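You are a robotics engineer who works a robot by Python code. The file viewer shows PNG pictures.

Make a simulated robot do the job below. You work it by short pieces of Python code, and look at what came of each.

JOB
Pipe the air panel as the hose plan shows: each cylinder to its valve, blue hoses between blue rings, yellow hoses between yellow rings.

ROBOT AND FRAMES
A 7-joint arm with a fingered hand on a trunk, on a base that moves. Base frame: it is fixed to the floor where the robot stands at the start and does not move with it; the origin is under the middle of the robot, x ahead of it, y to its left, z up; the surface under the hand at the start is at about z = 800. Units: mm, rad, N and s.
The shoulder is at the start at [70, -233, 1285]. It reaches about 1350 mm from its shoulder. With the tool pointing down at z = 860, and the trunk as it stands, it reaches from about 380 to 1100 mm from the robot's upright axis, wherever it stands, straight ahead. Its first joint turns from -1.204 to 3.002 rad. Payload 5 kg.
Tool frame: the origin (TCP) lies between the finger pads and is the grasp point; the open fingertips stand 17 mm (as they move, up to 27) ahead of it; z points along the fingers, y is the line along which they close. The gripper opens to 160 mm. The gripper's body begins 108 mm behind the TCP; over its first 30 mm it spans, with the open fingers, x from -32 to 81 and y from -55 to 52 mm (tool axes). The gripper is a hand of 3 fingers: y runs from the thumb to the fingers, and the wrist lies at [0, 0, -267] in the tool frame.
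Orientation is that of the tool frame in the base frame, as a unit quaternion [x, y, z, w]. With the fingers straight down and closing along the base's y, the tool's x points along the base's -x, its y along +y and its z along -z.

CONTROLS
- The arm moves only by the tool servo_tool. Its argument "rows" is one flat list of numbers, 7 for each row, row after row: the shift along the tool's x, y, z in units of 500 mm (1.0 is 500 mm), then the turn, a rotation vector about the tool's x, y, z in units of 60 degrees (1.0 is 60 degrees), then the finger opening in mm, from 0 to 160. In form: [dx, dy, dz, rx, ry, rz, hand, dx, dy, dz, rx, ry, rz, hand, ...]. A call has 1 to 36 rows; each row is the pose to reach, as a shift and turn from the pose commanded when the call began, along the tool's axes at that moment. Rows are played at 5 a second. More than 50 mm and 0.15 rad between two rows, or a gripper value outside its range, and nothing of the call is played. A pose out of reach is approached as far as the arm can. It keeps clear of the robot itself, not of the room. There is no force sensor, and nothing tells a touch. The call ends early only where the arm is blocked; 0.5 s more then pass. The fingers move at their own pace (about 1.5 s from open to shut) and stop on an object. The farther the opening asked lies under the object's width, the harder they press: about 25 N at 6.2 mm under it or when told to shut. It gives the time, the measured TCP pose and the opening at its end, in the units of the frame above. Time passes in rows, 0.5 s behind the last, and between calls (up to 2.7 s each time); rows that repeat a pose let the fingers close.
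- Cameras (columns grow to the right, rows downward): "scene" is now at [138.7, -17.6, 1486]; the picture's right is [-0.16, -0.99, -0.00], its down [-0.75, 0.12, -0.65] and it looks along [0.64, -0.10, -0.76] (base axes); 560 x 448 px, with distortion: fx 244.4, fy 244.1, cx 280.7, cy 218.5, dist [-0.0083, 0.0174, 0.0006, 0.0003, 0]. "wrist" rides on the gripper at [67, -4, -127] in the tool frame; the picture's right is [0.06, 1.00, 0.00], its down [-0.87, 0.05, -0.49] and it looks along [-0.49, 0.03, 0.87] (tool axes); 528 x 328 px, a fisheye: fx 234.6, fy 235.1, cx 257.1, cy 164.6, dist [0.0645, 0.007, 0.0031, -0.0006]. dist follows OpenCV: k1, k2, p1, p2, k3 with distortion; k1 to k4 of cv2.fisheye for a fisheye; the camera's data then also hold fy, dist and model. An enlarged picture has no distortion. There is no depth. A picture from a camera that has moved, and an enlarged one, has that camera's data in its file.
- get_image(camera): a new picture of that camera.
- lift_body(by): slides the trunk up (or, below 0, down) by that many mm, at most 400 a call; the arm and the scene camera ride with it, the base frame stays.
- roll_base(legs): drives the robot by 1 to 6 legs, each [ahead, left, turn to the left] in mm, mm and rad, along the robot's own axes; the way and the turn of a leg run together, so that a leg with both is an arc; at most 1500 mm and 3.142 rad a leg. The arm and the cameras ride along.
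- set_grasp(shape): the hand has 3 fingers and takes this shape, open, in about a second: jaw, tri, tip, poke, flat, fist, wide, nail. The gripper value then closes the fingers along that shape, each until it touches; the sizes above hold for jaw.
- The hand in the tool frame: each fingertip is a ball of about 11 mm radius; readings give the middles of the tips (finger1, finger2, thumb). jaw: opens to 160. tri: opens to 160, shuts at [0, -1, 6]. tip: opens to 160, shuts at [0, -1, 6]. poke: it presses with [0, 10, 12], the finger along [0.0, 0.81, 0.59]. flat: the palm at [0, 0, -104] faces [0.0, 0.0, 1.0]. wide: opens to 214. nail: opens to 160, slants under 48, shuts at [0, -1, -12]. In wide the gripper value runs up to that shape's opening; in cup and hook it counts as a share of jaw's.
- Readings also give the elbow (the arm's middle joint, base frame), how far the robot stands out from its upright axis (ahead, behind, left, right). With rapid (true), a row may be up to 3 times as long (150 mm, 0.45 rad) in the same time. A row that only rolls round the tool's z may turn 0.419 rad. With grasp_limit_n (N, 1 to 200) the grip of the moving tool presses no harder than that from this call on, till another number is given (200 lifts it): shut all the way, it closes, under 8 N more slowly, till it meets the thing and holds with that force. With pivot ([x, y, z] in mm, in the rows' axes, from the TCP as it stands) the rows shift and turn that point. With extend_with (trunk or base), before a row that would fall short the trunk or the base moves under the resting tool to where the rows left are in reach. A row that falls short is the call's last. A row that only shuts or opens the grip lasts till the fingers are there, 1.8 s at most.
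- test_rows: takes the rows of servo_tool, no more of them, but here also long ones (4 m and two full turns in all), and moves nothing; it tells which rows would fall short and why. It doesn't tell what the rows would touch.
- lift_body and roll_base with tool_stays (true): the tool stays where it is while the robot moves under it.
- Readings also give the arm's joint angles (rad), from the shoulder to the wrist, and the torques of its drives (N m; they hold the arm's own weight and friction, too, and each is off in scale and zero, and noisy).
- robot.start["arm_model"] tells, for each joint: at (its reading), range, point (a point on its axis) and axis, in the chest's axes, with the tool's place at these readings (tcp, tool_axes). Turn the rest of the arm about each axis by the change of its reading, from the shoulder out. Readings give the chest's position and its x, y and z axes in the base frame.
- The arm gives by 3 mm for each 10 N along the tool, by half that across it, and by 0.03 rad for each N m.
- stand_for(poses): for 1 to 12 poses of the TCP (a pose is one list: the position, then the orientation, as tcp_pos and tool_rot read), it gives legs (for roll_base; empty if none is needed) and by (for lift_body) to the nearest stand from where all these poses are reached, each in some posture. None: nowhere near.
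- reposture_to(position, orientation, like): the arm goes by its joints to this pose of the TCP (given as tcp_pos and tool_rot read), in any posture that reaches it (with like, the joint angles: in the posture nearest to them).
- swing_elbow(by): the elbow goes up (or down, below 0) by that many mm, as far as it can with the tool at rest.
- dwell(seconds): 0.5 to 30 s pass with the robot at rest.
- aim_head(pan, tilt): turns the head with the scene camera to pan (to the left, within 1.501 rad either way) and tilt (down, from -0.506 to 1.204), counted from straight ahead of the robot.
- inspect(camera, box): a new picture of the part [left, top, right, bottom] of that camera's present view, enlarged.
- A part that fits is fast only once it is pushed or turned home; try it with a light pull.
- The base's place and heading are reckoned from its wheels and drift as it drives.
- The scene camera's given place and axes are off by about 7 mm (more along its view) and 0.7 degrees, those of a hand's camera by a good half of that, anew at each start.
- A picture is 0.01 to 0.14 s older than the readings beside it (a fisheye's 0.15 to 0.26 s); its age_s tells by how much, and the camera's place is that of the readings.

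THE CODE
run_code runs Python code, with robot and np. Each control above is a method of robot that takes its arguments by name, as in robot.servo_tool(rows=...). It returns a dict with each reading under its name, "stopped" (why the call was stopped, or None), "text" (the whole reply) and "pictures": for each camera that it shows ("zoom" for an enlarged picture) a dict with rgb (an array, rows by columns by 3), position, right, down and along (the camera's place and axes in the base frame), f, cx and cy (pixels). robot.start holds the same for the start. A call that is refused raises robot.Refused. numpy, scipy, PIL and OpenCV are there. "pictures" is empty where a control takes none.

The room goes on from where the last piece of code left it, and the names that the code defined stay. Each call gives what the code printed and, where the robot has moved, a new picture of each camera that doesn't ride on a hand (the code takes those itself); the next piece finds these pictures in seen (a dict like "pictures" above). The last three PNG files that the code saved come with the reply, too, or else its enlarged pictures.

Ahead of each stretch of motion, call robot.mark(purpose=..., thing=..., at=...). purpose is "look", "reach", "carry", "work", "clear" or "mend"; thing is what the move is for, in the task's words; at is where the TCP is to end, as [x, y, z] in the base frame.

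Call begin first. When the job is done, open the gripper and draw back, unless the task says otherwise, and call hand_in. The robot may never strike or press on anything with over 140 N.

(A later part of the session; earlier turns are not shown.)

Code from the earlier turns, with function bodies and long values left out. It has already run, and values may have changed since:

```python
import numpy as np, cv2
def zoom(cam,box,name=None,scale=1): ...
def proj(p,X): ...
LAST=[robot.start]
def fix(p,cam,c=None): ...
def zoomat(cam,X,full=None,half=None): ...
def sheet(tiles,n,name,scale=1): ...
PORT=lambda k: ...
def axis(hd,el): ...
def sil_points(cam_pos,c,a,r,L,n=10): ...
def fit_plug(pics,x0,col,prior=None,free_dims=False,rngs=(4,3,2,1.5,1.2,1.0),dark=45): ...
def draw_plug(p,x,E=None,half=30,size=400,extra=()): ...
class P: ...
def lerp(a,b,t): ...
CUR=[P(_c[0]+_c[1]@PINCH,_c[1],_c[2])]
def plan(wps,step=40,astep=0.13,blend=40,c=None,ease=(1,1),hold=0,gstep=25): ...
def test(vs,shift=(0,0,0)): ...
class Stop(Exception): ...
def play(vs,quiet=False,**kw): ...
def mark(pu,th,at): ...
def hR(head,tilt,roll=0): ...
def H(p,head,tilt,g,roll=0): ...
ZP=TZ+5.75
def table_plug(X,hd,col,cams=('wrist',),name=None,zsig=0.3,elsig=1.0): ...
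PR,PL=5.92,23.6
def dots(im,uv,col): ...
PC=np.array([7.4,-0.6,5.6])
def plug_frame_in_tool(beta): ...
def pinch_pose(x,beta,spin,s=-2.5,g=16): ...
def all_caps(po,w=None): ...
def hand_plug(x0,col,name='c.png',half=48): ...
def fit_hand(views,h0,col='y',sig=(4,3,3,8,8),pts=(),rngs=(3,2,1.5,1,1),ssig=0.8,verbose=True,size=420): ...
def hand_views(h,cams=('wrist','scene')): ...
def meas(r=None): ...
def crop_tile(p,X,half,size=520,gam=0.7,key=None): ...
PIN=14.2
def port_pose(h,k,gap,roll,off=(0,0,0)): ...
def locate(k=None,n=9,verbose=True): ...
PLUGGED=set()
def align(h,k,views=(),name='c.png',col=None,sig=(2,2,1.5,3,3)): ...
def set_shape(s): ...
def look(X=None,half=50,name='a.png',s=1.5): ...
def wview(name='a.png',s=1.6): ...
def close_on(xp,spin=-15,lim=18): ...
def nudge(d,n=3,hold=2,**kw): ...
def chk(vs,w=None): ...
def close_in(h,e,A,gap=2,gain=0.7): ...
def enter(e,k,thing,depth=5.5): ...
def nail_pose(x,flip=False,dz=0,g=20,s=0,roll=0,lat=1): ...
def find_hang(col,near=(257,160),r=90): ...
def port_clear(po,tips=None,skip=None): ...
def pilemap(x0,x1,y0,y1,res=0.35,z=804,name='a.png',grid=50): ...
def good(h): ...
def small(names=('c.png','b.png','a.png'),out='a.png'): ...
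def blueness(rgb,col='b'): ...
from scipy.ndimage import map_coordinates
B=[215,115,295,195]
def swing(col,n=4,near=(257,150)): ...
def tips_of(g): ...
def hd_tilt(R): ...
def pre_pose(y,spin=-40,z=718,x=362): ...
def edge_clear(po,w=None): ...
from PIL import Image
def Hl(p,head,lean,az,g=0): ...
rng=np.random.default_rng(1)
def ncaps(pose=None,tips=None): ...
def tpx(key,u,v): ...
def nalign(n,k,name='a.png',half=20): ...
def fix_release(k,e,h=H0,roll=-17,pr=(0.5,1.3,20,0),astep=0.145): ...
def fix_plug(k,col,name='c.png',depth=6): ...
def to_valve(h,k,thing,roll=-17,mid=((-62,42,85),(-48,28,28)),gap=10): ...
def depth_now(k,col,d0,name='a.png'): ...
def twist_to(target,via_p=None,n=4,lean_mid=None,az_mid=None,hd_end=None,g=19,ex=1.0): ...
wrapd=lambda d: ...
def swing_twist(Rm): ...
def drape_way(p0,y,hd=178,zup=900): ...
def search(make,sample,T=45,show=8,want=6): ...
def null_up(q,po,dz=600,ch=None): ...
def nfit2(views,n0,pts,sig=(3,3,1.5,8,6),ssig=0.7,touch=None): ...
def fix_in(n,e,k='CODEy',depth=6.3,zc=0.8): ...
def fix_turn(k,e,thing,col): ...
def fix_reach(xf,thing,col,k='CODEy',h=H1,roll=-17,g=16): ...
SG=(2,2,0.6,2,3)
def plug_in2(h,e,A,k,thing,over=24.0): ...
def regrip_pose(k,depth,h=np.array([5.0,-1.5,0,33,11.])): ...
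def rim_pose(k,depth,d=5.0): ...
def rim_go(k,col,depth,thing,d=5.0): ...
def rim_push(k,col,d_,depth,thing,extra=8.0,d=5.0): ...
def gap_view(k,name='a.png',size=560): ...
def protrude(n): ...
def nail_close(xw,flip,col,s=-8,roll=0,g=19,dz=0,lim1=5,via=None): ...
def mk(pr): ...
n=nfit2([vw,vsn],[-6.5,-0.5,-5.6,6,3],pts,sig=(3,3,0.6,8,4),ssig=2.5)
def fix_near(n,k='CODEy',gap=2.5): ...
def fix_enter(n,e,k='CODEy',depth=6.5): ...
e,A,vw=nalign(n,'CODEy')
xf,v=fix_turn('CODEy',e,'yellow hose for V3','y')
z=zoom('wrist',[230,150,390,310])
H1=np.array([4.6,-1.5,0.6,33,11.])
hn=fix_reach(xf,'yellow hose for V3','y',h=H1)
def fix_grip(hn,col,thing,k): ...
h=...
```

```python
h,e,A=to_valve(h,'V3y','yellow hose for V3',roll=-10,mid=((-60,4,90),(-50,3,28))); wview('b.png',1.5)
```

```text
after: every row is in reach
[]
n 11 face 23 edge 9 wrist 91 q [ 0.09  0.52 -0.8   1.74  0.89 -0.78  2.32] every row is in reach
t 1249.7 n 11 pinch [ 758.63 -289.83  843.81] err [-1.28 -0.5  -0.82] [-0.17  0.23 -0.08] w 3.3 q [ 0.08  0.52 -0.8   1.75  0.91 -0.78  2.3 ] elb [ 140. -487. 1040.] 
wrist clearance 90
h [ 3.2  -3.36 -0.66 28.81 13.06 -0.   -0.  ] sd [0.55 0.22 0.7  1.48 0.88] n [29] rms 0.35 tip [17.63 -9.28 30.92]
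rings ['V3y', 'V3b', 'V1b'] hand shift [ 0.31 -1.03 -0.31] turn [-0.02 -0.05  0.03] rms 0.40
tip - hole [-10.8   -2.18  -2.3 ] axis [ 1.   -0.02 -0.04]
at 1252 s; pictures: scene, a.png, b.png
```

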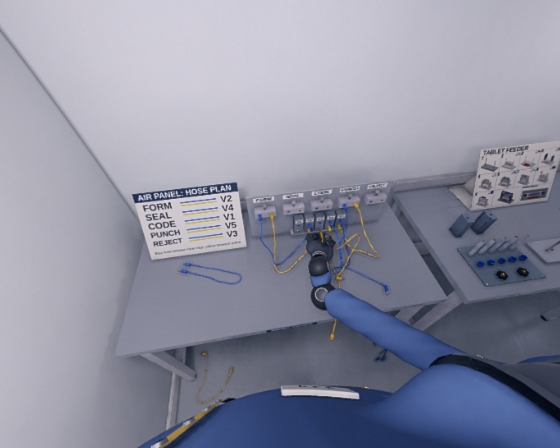

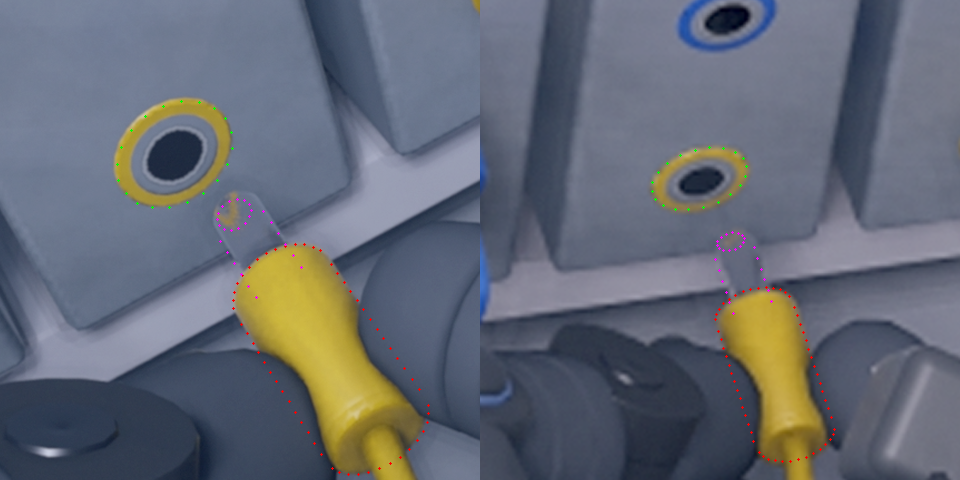

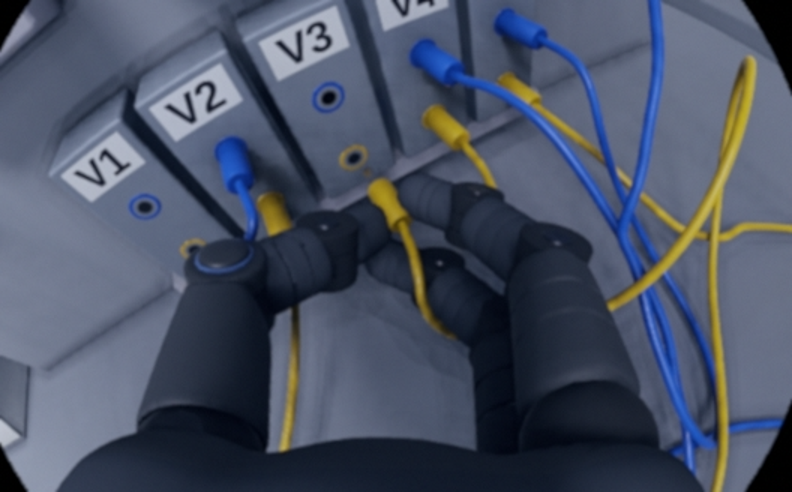

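```python
def home_gap(k,name='a.png'):
    """how far the grey of the port shows beyond the plug's rim, in mm on the face"""
    p0,R0=meas(); p,Rm,o=locate(k,verbose=False); X0=p0+R0@Rm.T@(PORT(k)-p); z=fix(zoomat('wrist',X0-[6,0,0],half=40),'wrist')
    u=z['position']-X0; u[0]=0; u/=np.linalg.norm(u); w=np.cross([1,0,0],u); b=blueness(z['rgb'],k[-1]); th=0.42 if k[-1]=='b' else 0.12
    rs=np.arange(-2,7.0,0.1); out=[]
    for s in(-1.5,0,1.5):
        uv=proj(z,X0+rs[:,None]*u+s*w); val=map_coordinates(b,[uv[:,1],uv[:,0]],order=1); out.append(round(float((val<th).sum()*0.1),1))
    im,T=crop_tile(z,X0-[6,0,0],20,size=480,key='g'); dots(im,T(sil_points(z['position'],X0-[PL/2,0,0],np.array([1.,0,0]),PR,PL)),(255,0,0))
    zs=zoomat('scene',PORT(k),half=22); im2=cv2.resize(zs['rgb'][:,56:504],(480,480)); sheet([im,im2],2,name)
    print('grey',out,'lag',CUR[0].p-p); return np.median(out)
def plug_in2(h,e,A,k,thing,over=22.5):
    mark('carry',thing,CUR[0].mv([24,0,0]))
    close_in(h,e,A); h,e,A=align(h,k,name='c.png',sig=SG)
    if np.hypot(e[1],e[2])>1.3 or e[0]<-3.5:
        nudge([max(0,-1.8-e[0]),-e[1],-e[2]],n=1,hold=2); h,e,A=align(h,k,name='c.png',sig=SG)
    if np.hypot(e[1],e[2])>1.5: print('not lined up'); return h,e,None
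    lag=enter(np.array([e[0],e[1],e[2]+0.0]),k,thing)
    h2,e2,A2=align(h,k,name='b.png',sig=SG)
    if not(lag<3.6 and e2[0]>2.6 and np.hypot(e2[1],e2[2]+0.3)<1.5): print('NOT IN'); return h2,e2,None
    c=CUR[0].mv([0,-0.5*e2[1],-0.5*e2[2]]); p0=meas()[0]; d=over-e2[0]
    play([c.mv([x,0,-0.04*x]) for x in(2,5,9,13,16,d,d,d)],grasp_limit_n=60,quiet=True)
    mv=meas()[0]-p0; print('pushed: moved',mv,'lag %.1f'%(d-mv[0]),'w',LAST[0]['gripper_width']); return h2,e2,home_gap(k)
h,e,gap=plug_in2(h,e,A,'V3y','yellow hose for V3'); print(gap); small()
```

```text
h [ 3.25 -3.54 -0.74 28.99 13.08 -0.   -0.  ] sd [0.44 0.19 0.54 1.14 0.81] n [32] rms 0.41 tip [17.74 -9.14 30.95]
rings ['V3y', 'V3b', 'V1b'] hand shift [ 0.05 -1.81 -0.67] turn [-0.07 -0.03  0.  ] rms 0.43
tip - hole [-2.34  0.2  -0.51] axis [ 1.   -0.   -0.01]
entered: moved [ 5.7  -1.84 -0.01] of 7.8
h [ 2.8  -3.54 -0.73 29.13 11.24 -0.   -0.  ] sd [0.45 0.2  0.55 1.28 0.95] n [23] rms 1.15 tip [18.08 -8.4  30.68]
rings ['V3b', 'V1b'] hand shift [ 0.7   0.24 -0.19] turn [ 0.03 -0.01 -0.  ] rms 0.23
tip - hole [ 3.65 -0.21  0.22] axis [ 1.   -0.03  0.  ]
pushed: moved [13.52  1.54 -1.34] lag 5.3 w 4.3
grey [4.9, 4.8, 4.7] lag [7.82 0.45 2.73]
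4.8
at 1256 s; pictures: scene, a.png
```

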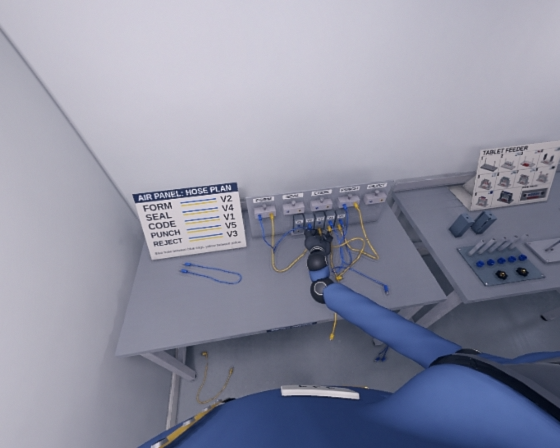

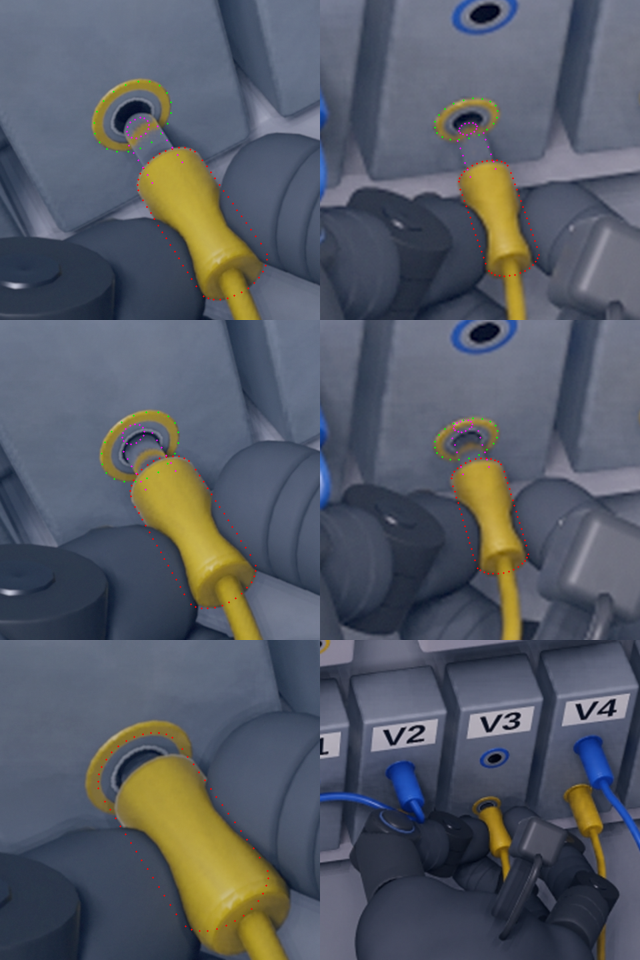

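```python
g_=home_gap('V3y','b.png'); dep=14.2-g_/1.15; print(dep)
if g_>0.8:
    mark('work','yellow hose for V3',CUR[0].mv([-20,0,0]))
    d_,v=rim_go('V3y','y',dep,'yellow hose for V3')
```

```text
grey [4.9, 4.8, 4.7] lag [7.82 0.45 2.73]
10.026086956521738
rings ['V3b', 'V1b'] hand shift [-0.08 -0.51  0.09] turn [ 0.04 -0.   -0.03] rms 0.26
depth, heading, elevation, shift [ 9.82  0.34 -0.55 -0.    0.03 -0.08] n 48 rms 0.62
pinch - rear face [-3.94 -1.28 -0.25]
at 1261 s; pictures: scene, b.png, a.png
```

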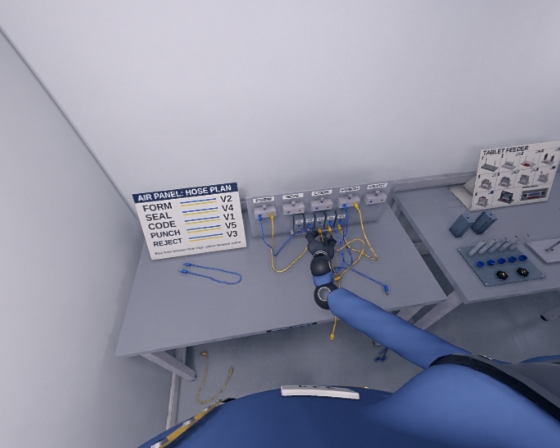

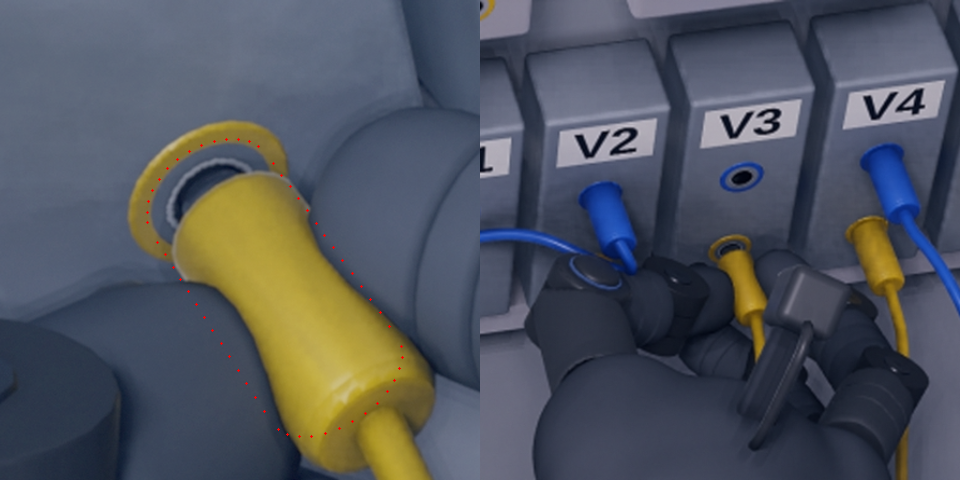

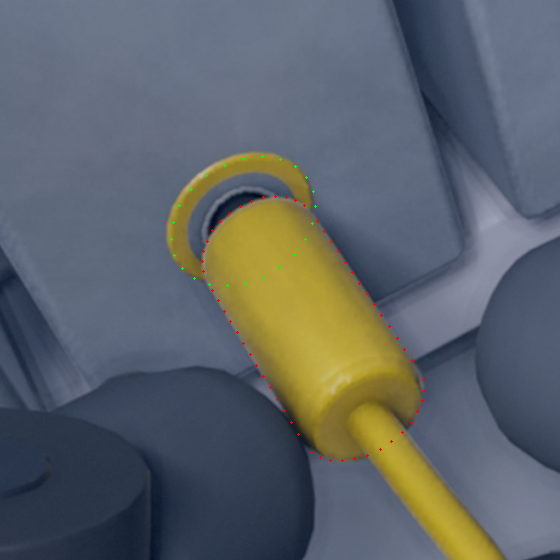

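```python
def rim_push(k,col,d_,depth,thing,extra=13.5,d=5.0,dy=1.8):
    g=CUR[0].mv([-d-d_[0],-d_[1]+0.5*dy,-0.8*d_[2]-0.2]); mark('work',thing,g.mv([14.2-depth,0,0]))
    play([g.mv([0,0,0],g=9),g.mv([0,0,0],g=4),g.mv([0,0,0],g=0)],grasp_limit_n=60,quiet=True); D=14.2-depth+extra
    play([g.mv([x*D,0.5*dy*x,-0.03*x*D],g=0) for x in(0.15,0.35,0.55,0.72,0.87,1,1)],quiet=True); print(LAST[0]['gripper_width'],LAST[0]['fingertips'])
    return home_gap(k)
g_=rim_push('V3y','y',d_,9.8,'yellow hose for V3')
```

```text
2.1 [[14.7, 13.0, 5.1], [-14.9, 8.6, 5.1], [0.3, -4.7, 0.6]]
grey [0.0, 0.0, 0.0] lag [ 9.32 -0.26  0.7 ]
at 1264 s; pictures: scene, a.png
```

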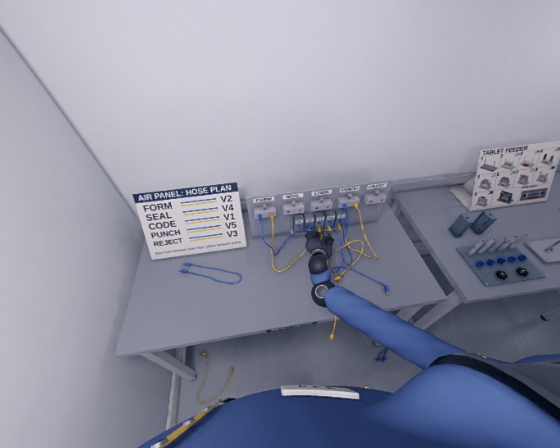

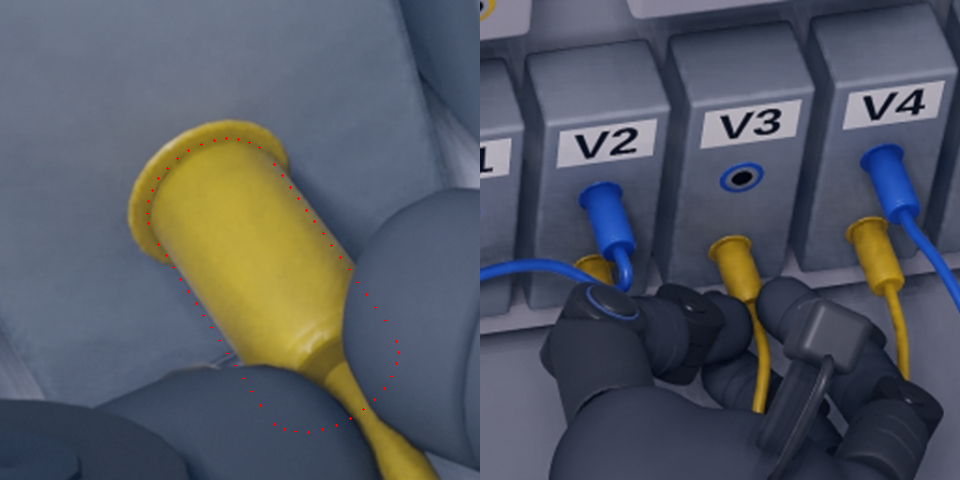

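```python
def pull_test(k,lag):
    c=CUR[0]; D=lag+3; play([c.mv([-0.35*D,0,0]),c.mv([-0.75*D,0,0]),c.mv([-D,0,0]),c.mv([-D,0,0])],quiet=True); return home_gap(k,'b.png')
g_=pull_test('V3y',9.3)
if g_<0.8:
    PLUGGED.add('V3y'); c=CUR[0].mv([3,0,0])
    rel=[c.mv([0,0,0],g=10),c.mv([-8,0,0],g=14),c.mv([-20,-1,3],g=22),c.mv([-31,-2,16],g=30),c.mv([-40,-2,42],g=34),c.mv([-48,0,72],g=34),c.mv([-54,2,92],g=34),c.mv([-55,2,96],g=34)]
    t=test(rel); print(t); assert t.startswith('every')
    mark('clear','yellow hose for V3',rel[-1]); play(rel,grasp_limit_n=18); wview('a.png',1.5); look(np.array([650,-300,850]),60,'c.png',1.5)
```

```text
grey [0.0, 0.0, 0.0] lag [-0.72  0.4   1.03]
every row is in reach
t 1266.9 n 8 pinch [ 717.67 -287.76  940.58] err [-0.49  0.53 -0.63] [ 0.16  0.19 -0.01] w 33.7 q [ 0.04  0.57 -0.79  1.99  1.06 -0.86  2.11] elb [ 117. -514. 1052.]
at 1267 s; pictures: scene, b.png, a.png, c.png
```

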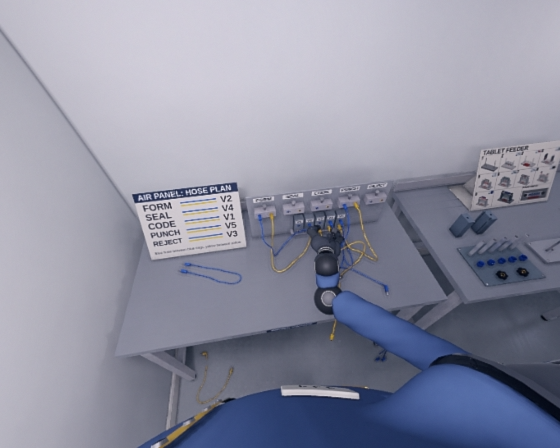

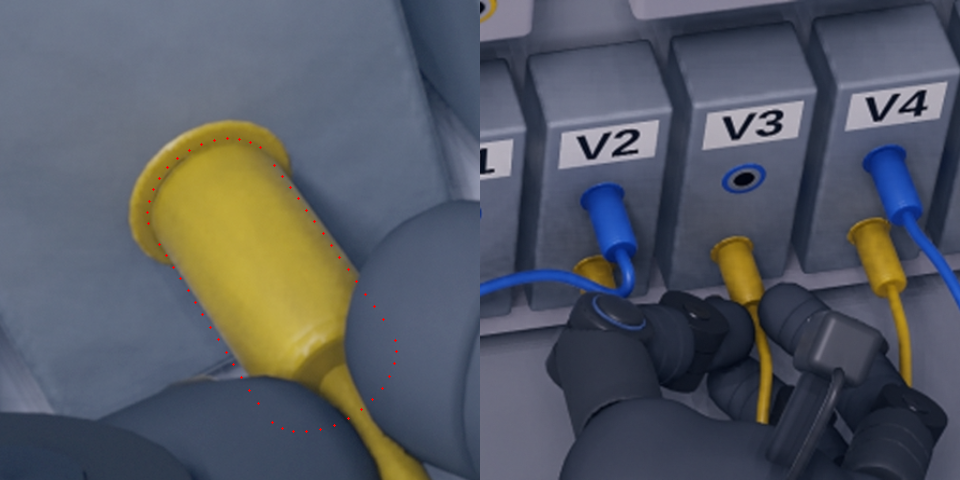

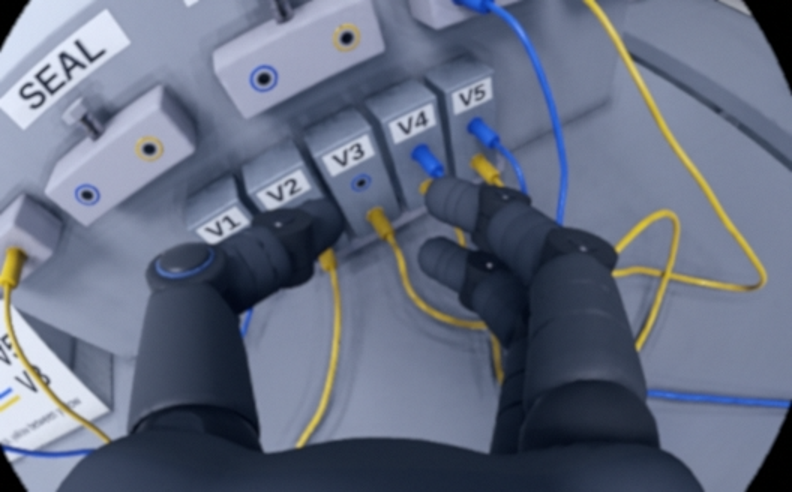

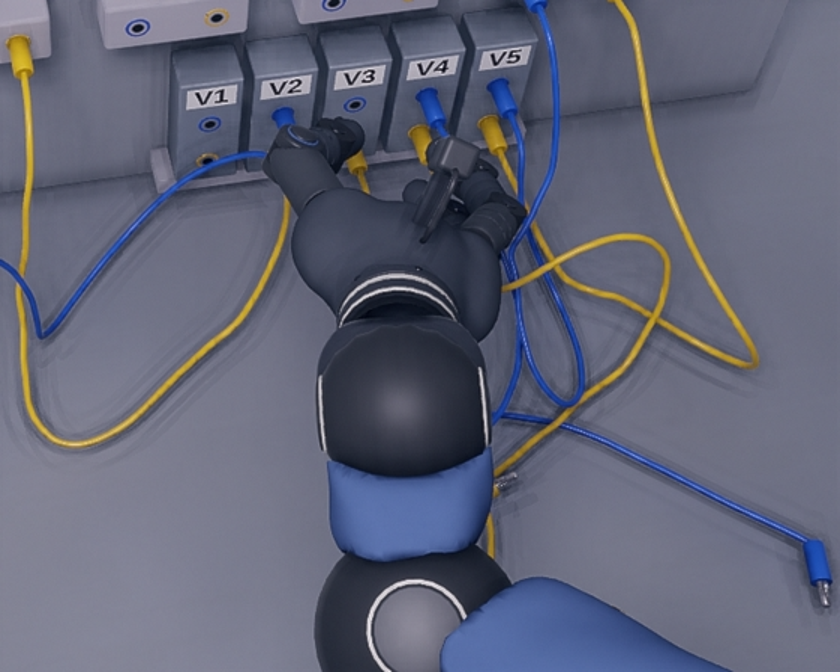

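```python
HD=[-31]
def mk(pr):
    l1,a1,l2,a2=pr
    return [plan([Hl([650,-280,1000],20,l1,a1,20),Hl([575,-300,985],110,l2,a2,20)],astep=0.14,hold=1)]
ok=search(mk,lambda:np.array([rng.uniform(45,60),rng.uniform(-35,0),rng.uniform(25,35),rng.uniform(-40,-20)]),T=20,want=2)
vs=mk(ok[0])[0]; assert chk(vs,20)
mark('reach','yellow hose for REJECT',[555,-325,801]); play(vs); wview('a.png',1.6)
pilemap(420,830,-540,-180,res=0.45,name='b.png');
```

```text
(99, (99, ''), [22], array([ 54.98, -16.32,  33.95, -28.89]))
(99, (99, ''), [22], array([ 49.41, -14.09,  27.22, -31.29]))
2 tried
n 22 face 66 edge 107 wrist 174 q [ 0.34  0.92 -1.13  2.31  0.81 -1.69  0.04] every row is in reach
t 1272.4 n 22 pinch [ 574.66 -299.83  984.06] err [-0.34  0.17 -0.94] [-0.09 -0.11  0.08] w 20.8 q [ 0.28  0.92 -1.05  2.33  0.69 -1.69  0.12] elb [ 189. -659. 1189.]
at 1272 s; pictures: scene, a.png, b.png
```

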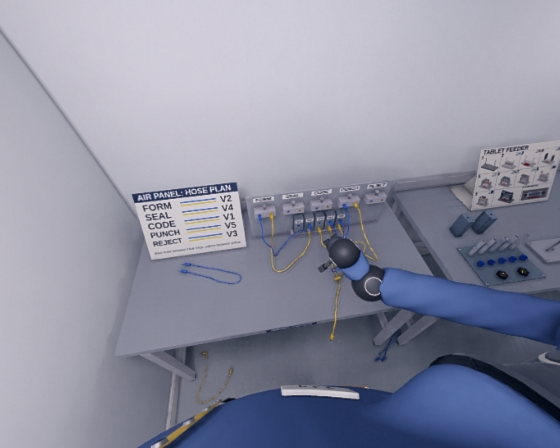

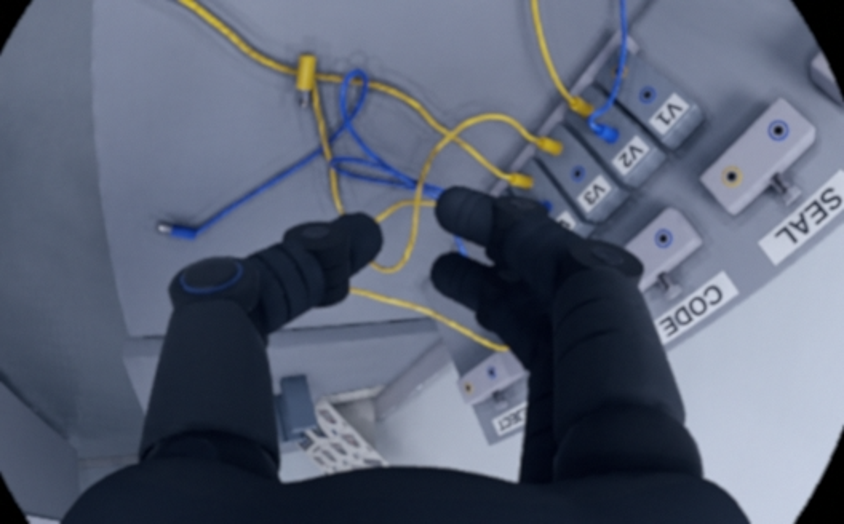

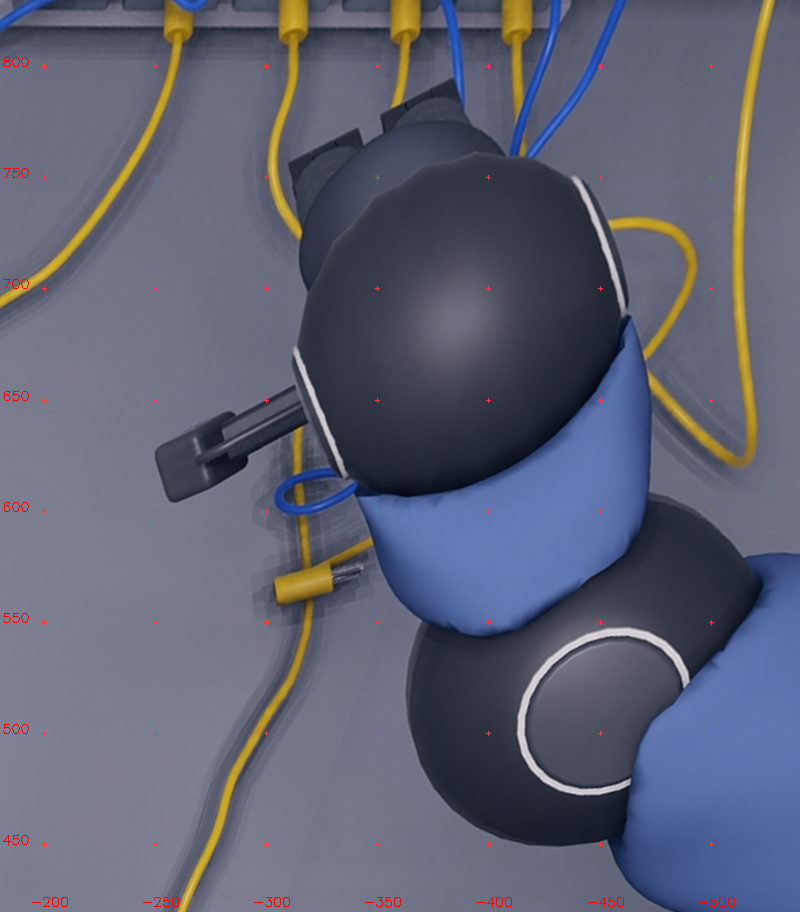

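```python
x=table_plug([562,-315,ZP+4],283,'y',cams=('wrist','scene'),name='b.png',zsig=3,elsig=10)
z=zoomat('wrist',x[:3],half=36); Image.fromarray((255*(z['rgb']/255.)**0.75).astype(np.uint8)).resize((800,800*z['rgb'].shape[0]//z['rgb'].shape[1]),Image.BICUBIC).save('a.png')
```

```text
plug [ 564.06 -313.79  809.96  279.14   18.13] [45, 48] 1.82
at 1272 s; pictures: b.png, a.png
```

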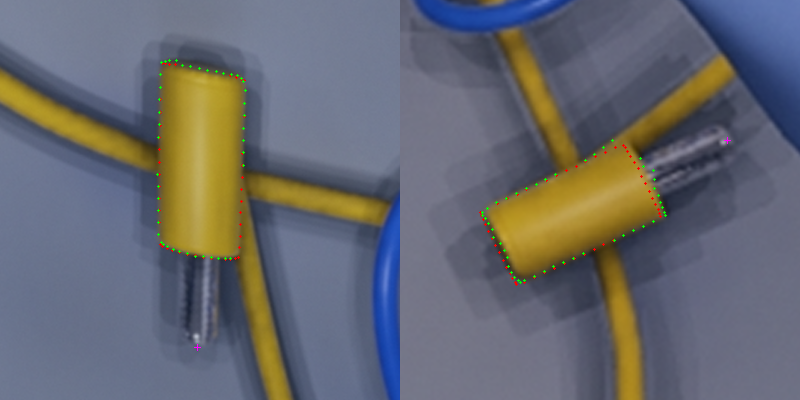

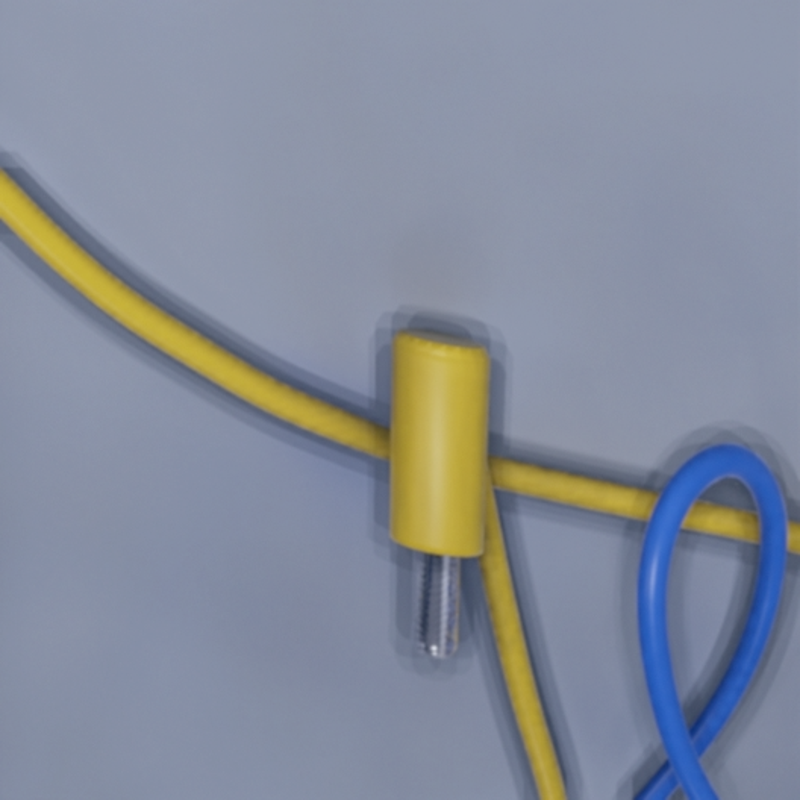

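```python
def nail_pose_t(x,flip,dz,g,s,tilt):
    po=nail_pose(x,flip,dz=dz,g=g,s=s); hd=x[3]+(180 if flip else 0); Rm=hR(hd,tilt); return P(po.p+(po.R-Rm)@np.array([0,0,-8.]),Rm,g)
hov=nail_pose_t(x,True,45,19,-4,-8)
vs=plan([hov.mv([0,0,22]),hov],c=P(CUR[0].p,CUR[0].R,160),astep=0.12,gstep=22,hold=1)
dw=[H([470,-350,880],125,-5,0),H([385,-385,862],150,-8,0),H([368,-385,790],158,-20,0),pre_pose(-385,-10)]
print(test(vs+plan([hov.mv([0,0,-42]),hov]+dw,c=hov))); assert chk(vs)
set_shape('nail'); play(vs,grasp_limit_n=18); HD=[99]
z=fix(zoomat('wrist',x[:3],half=45),'wrist'); z['caps']=ncaps(); xw,inf=fit_plug([z],x,'y',prior=(x,np.array([5,5,0.4,8,3])),dark=25); print(xw,inf['n'],inf['rms'])
sheet([draw_plug(z,xw,inf['E'][0],size=500)],1,'b.png'); wview('a.png',1.4)
```

```text
would fall short: row 21, 22, 23, 24, 25 (row 21: the arm would meet the robot's body; short by 20.0 mm and 0.07 rad; another posture of the arm reaches the last pose; with extend_with the robot looks for a place from which the rows are in reach)
n 10 face 128 edge 24 wrist 204 q [ 0.04  0.48 -0.5   1.96  0.93 -1.96 -0.54] every row is in reach
t 1276.6 n 10 pinch [ 564.75 -310.08  846.42] err [0.17 0.71 0.45] [0.14 0.29 0.08] w 19.6 q [ 0.09  0.54 -0.61  1.96  1.09 -1.99 -0.59] elb [ 143. -506. 1051.] 
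[ 564.38 -314.48  810.43  279.38   24.55] [47] 2.0545862829801385
at 1277 s; pictures: scene, b.png, a.png
```

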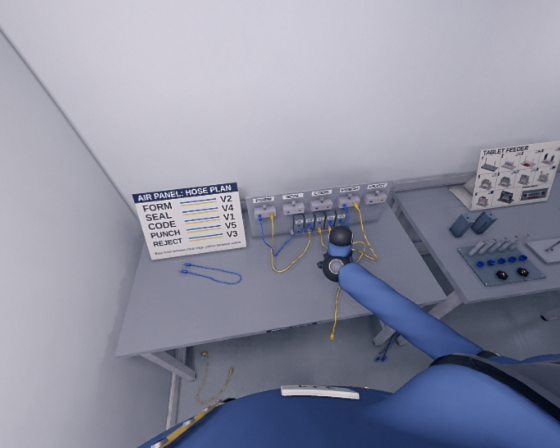

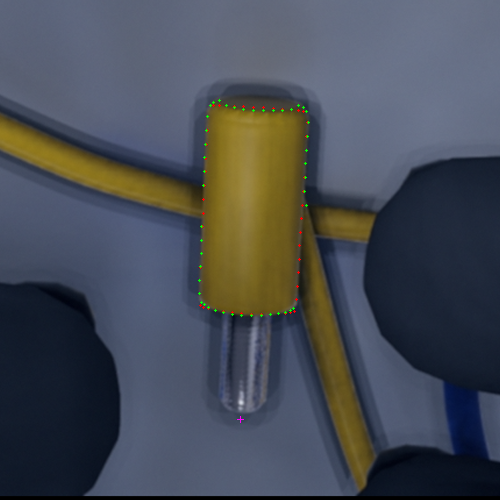

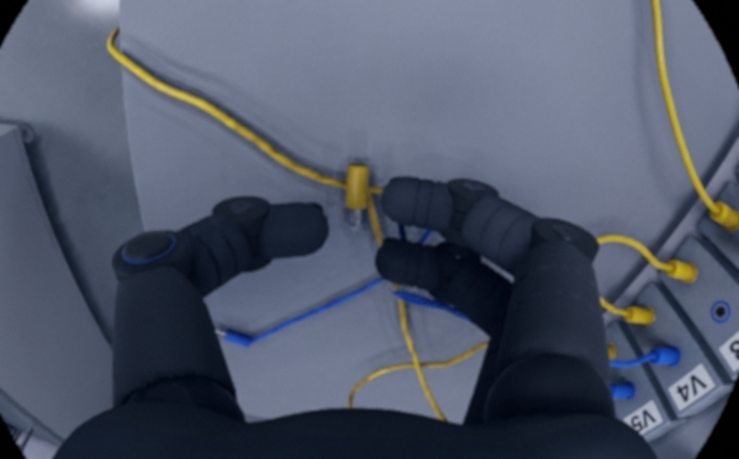

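```python
xw=np.array([564.3,-314.2,810,279.3,18.]); w0=nail_pose_t(xw,True,2.6,19,-5.5,-8); e=meas()[0]-CUR[0].p; pk=w0.mv(-e*0.5)
play(plan([pk.mv([0,0,22]),pk.mv([0,0,4])],step=18,blend=8),quiet=True); e=meas()[0]-CUR[0].p; pk=w0.mv(-e*0.6)
play([lerp(CUR[0],pk,0.6),pk],quiet=True); print('off',meas()[0]-w0.p); t0=zoom('wrist',B)['rgb']
play([pk.mv([0,0,0],g=0)],grasp_limit_n=5,quiet=True); t1=zoom('wrist',B)['rgb']; print(LAST[0]['fingertips'])
play([pk.mv([0,0,d],g=0) for d in(0.5,2,8,16,28)],grasp_limit_n=15,quiet=True); t2=zoom('wrist',B)['rgb']; print(LAST[0]['fingertips'])
sheet([cv2.resize(t,(400,400)) for t in(t0,t1,t2)],3,'b.png'); wview('a.png',1.4)
```

```text
off [ 1.3  -0.11  1.35]
[[15.1, 12.4, -10.5], [-15.8, 12.2, -12.1], [-0.1, -15.3, -12.4]]
[[15.1, 12.4, -10.5], [-15.8, 12.2, -12.1], [-0.3, -13.9, -12.7]]
at 1282 s; pictures: scene, b.png, a.png
```

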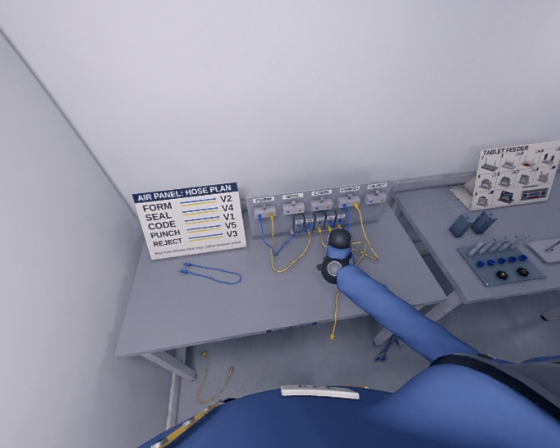

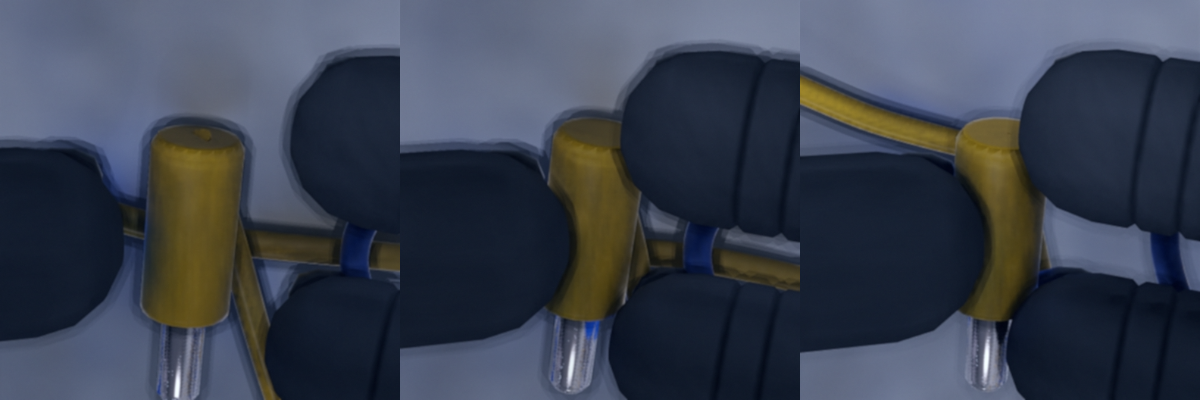

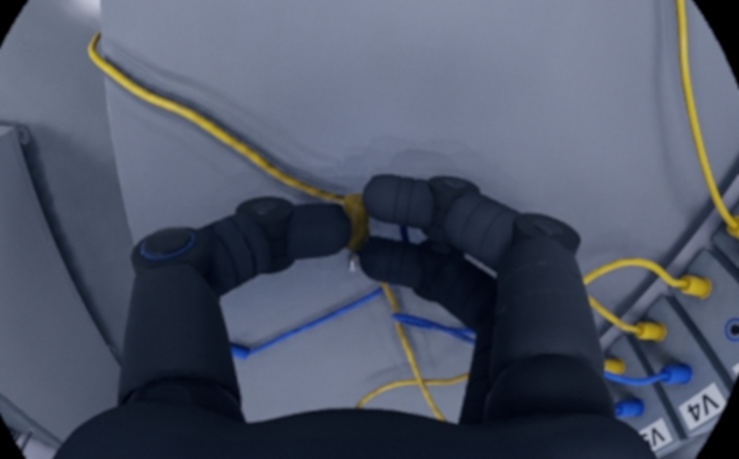

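```python
def mk(pr):
    y,sp,l1,a1,l2,a2=pr
    e_=pre_pose(y,sp,z=742); hd,le,az=swing_twist(e_.R); hd%=360
    W=[Hl([500,-365,850],105,l1*0.5,a1),Hl([440,y,930],120,l1,a1),Hl([380,y,870],140,l2,a2),Hl([366,y,795],hd-5,(le+l2)/2,(az+a2)/2),e_]
    v1=plan(W,astep=0.14,hold=1); gp=pinch_pose(np.array([388,y+10,690,175,-88.]),35,sp,s=-5,g=20)
    return [v1+plan([gp],c=e_)]
ok=search(mk,lambda:np.array([rng.uniform(-400,-360),rng.uniform(-25,15),rng.uniform(5,30),rng.uniform(-60,30),rng.uniform(5,30),rng.uniform(-60,30)]),T=40,want=5)
Image.fromarray(robot.get_image(camera='wrist')['pictures']['wrist']['rgb'][::4,::4]).save('s.png')
```

```text
(99, (99, ''), [17], array([-379.83,    1.13,   19.42,  -56.25,   23.08,  -30.4 ]))
(99, (99, ''), [17], array([-378.18,   -1.12,    7.77,    6.42,   18.19,  -42.59]))
(99, (99, ''), [17], array([-362.97,   14.87,   23.19,   -5.31,   19.73,  -45.16]))
(99, (99, ''), [18], array([-381.48,   -1.66,   15.89,   18.77,   16.59,  -55.3 ]))
(99, (99, ''), [19], array([-397.46,   13.84,   28.97,   19.3 ,   28.35,  -46.11]))
(12, (12, "the arm can't take tha"), [20], array([-366.67,  -15.81,    9.56,   13.38,   29.56,  -55.89]))
(10, (10, 'the arm would meet the'), [17], array([-383.84,   14.65,   18.38,  -34.14,   10.68,   12.9 ]))
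(10, (10, 'the arm would meet the'), [18], array([-376.57,    6.44,   27.42,   19.9 ,   21.24,  -35.19]))
14 tried
at 1282 s; pictures: scene, s.png
```

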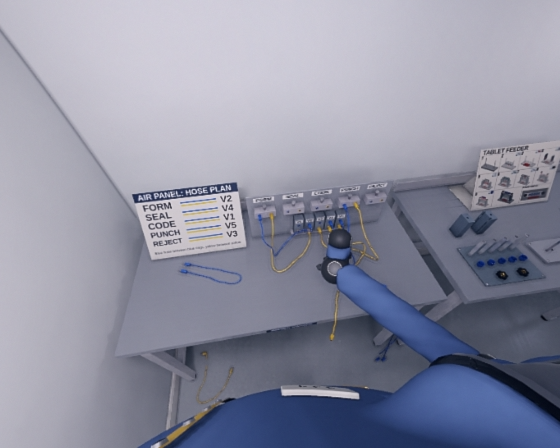

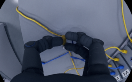

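```python
vs=mk([-379,0,14,-25,20,-38])[0]; assert chk(vs,5)
i=max(j for j,v in enumerate(vs) if v.g==0 and abs(v.p[2]-742)<0.5); vs=vs[:i+1]
mark('carry','yellow hose for REJECT',vs[-1]); play(vs); wview('a.png',1.4); pilemap(380,830,-560,-200,res=0.55,name='b.png'); print(LAST[0]['fingertips'])
```

```text
n 17 face 183 edge -0 wrist 160 q [-0.31 -0.47  0.93  1.97 -0.82 -0.91 -1.29] every row is in reach
t 1286.8 n 14 pinch [ 361.68 -378.79  742.08] err [-0.32  0.21  0.08] [-0.03 -0.05  0.12] w 1.9 q [-0.72  0.1   0.3   2.08 -0.44 -0.75 -0.74] elb [-273. -301. 1098.] 
[[15.1, 12.4, -10.5], [-15.5, 12.0, -11.1], [-0.3, -13.9, -12.7]]
at 1287 s; pictures: scene, a.png, b.png
```

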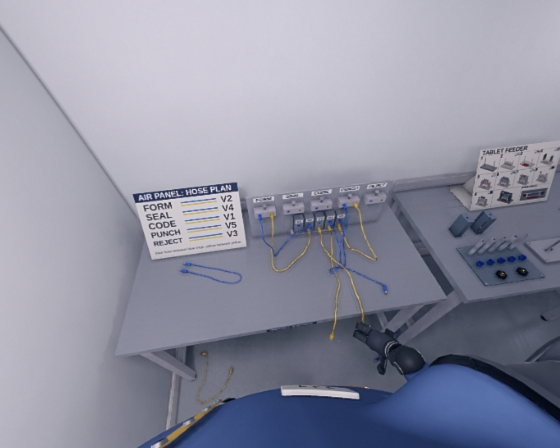

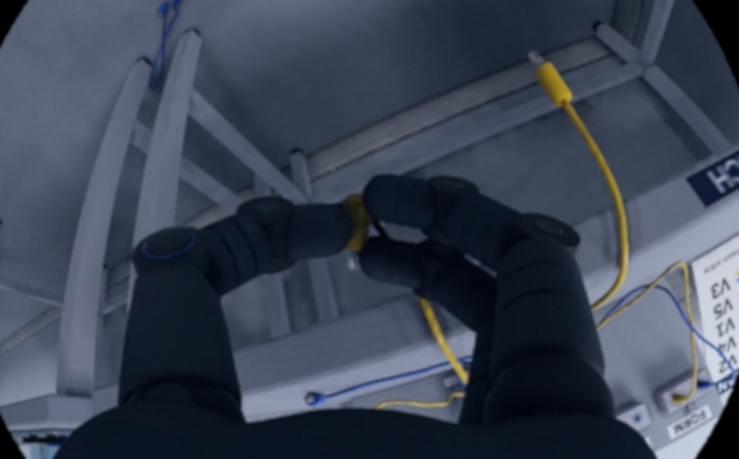

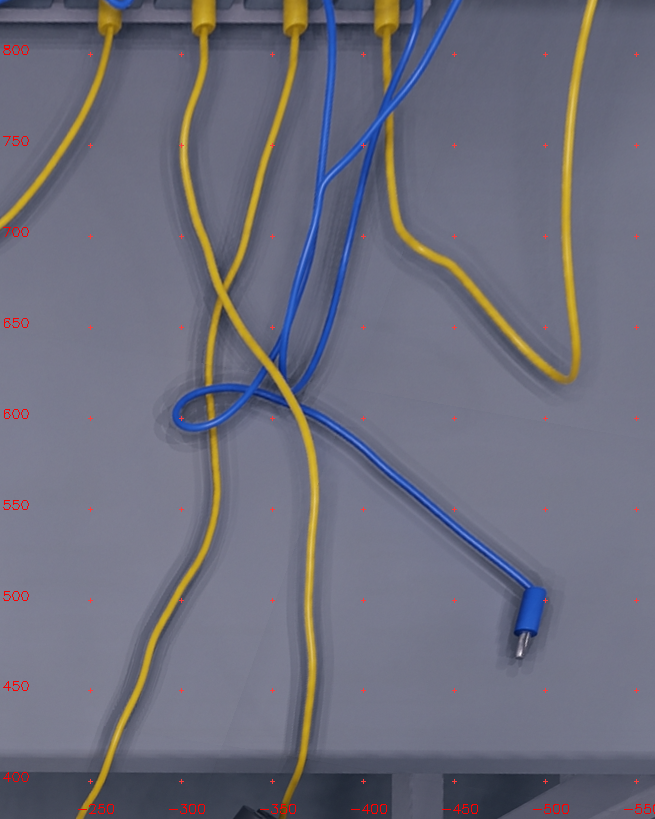

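```python
c=CUR[0]; tg=P([332,-392,712],pre_pose(0,-12).R,40)
print('open clearance',edge_clear(tg,160),[np.round(a) for a,b,r in all_caps(tg,160)[:15:5]])
vs=[c.mv([0,0,0],g=30)]+plan([c.mv([-14,-3,-4],g=40),tg],c=c.mv([0,0,0],g=30),step=18,blend=10); t=test(vs); print(t); assert t.startswith('every') and edge_clear(tg,160)>12
mark('clear','yellow hose for REJECT',tg); play(vs); wview('b.png',1.2); set_shape('jaw'); wview('a.png',1.4); print(swing('y',near=(257,160)))
```

```text
open clearance 35.960923430333885 [array([ 343., -302.,  725.]), array([ 368., -312.,  739.]), array([ 314., -477.,  682.])]
every row is in reach
t 1289.2 n 6 pinch [ 332.08 -391.53  712.14] err [0.08 0.47 0.14] [-0.05  0.13 -0.19] w 37.5 q [-0.76  0.21  0.31  2.   -0.57 -0.59 -0.75] elb [-284. -362. 1117.] 
plug px [(np.int64(287), np.int64(174)), (np.int64(287), np.int64(174)), (np.int64(287), np.int64(174)), (np.int64(287), np.int64(174))]
0
at 1291 s; pictures: scene, b.png, a.png
```

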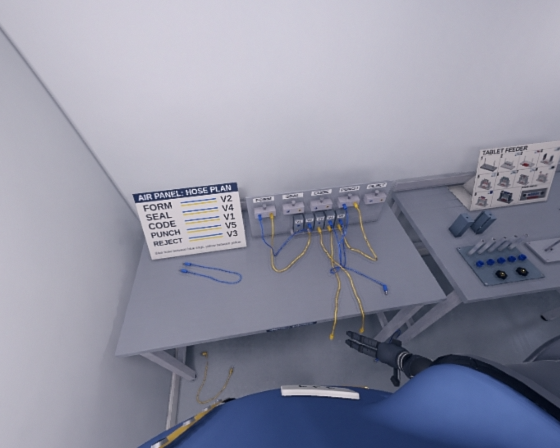

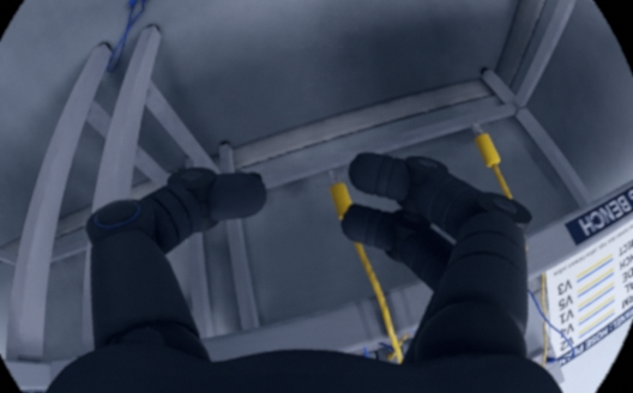

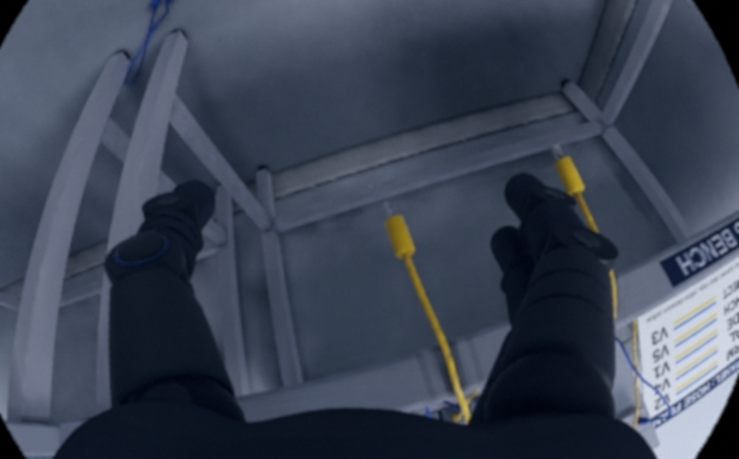

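```python
print(swing('y',near=(285,170)))
x=find_hang('y',(285,170)); print(x)
for sp in(-40,-30,-20,-10,0,10):
    gp=pinch_pose(x,35,sp,s=-5,g=20); print(sp,np.round(hd_tilt(gp.R)),round(edge_clear(gp,30)),test(plan([gp.mv(-gp.R[:,2]*16,g=40),gp],step=16))[:110])
```

```text
plug px [(np.int64(287), np.int64(174)), (np.int64(287), np.int64(174)), (np.int64(287), np.int64(174)), (np.int64(287), np.int64(174))]
0
plug [ 377.12 -372.84  705.31  183.72  -97.95] [ 0.14  0.01 -0.99] [53] 0.96 sd [0.53 0.05 0.26 1.1  0.92]
tri [ 378.92 -372.63  704.88] [0. 0.] plug [ 378.92 -372.67  704.49  164.43  -90.84] [53, 52] 1.11 sd [ 0.05  0.02  0.04 11.35  0.32]
[ 378.02 -372.76  704.9     2.7   -84.56]
-40 [186. -35.  15.] 29 every row is in reach
-30 [175. -35.  16.] 23 every row is in reach
-20 [164. -35.  17.] 17 every row is in reach
-10 [154. -35.  18.] 13 every row is in reach
0 [143. -34.  19.] 9 every row is in reach
10 [133. -34.  20.] 7 every row is in reach
at 1291 s; pictures: scene, b.png
```

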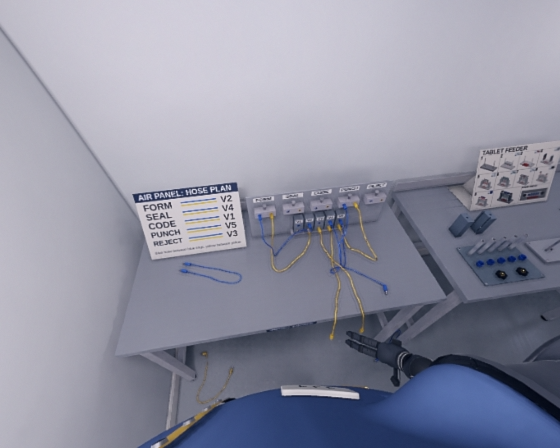

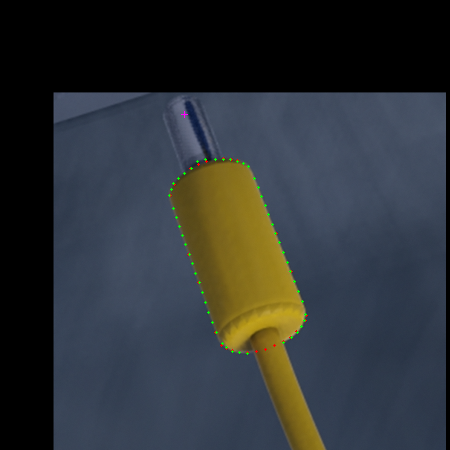

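```python
def pinch3(x,col,thing,spin,be=35):
    gp=pinch_pose(x,be,spin,s=-5,g=20); b=gp.mv(-gp.R[:,2]*16,g=40); mid=lerp(CUR[0],b,0.45); mid=P(mid.p,mid.R,min(CUR[0].g,60))
    vs=plan([mid,b,gp],blend=10,step=16,gstep=20,hold=2)
    if not chk(vs) or min(edge_clear(v,min(160,v.g+25)) for v in vs[:-5])<2: raise Stop()
    mark('reach',thing,gp); play(vs,grasp_limit_n=40)
    xp,c,a,z=hand_plug(x,col,'a.png')
    p,Rm=meas(); d=(xp[:3]-5*axis(*xp[3:5]))-(p+Rm@PC)
    if np.linalg.norm(d)>4: print('too far off',d); return None
    ia=np.array(Image.open('a.png').resize((420,420))); close_on(xp,lim=18); h0=np.array([3.8,-2,-1,be-2,11.])
    h,t=fit_hand(hand_views(h0,('wrist',)),h0,col,sig=(3,3,1.5,6,6)); sheet([ia,t[0]],2,'a.png'); return h
h=pinch3(x,'y','yellow hose for REJECT',-15); print(good(h),LAST[0]['fingertips'])
```

```text
n 12 face 397 edge 16 wrist 186 q [-0.71  0.21  0.29  1.96 -0.54 -0.49 -0.84] every row is in reach
t 1293.6 n 12 pinch [ 378.59 -375.    717.98] err [-1.18  0.24 -0.59] [-0.12  0.14  0.11] w 22.4 q [-0.71  0.2   0.29  1.97 -0.53 -0.48 -0.85] elb [-262. -352. 1099.] 
beta 36.2 skew -0.7 centre from pinch (ahead,left,up) [ 6.44  1.31 -1.18] n [53] rms 1.19 sd [0.42 0.02 0.23 2.52 0.99]
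t 1295.5 n 4 pinch [ 381.31 -375.01  715.73] err [ 0.12  1.14 -1.64] [-0.06  0.12  0.03] w 6.1 q [-0.71  0.2   0.29  1.96 -0.53 -0.48 -0.85] elb [-261. -355. 1096.] 
h [ 5.98  0.44 -0.92 37.82 -8.53  0.    0.  ] sd [0.5  0.22 1.06 2.51 0.93] n [46] rms 0.64 tip [25.36 -6.84 31.2 ]
False [[14.3, 15.6, 7.7], [-14.6, 6.2, 6.9], [-0.3, -18.7, 5.1]]
at 1296 s; pictures: scene, a.png
```

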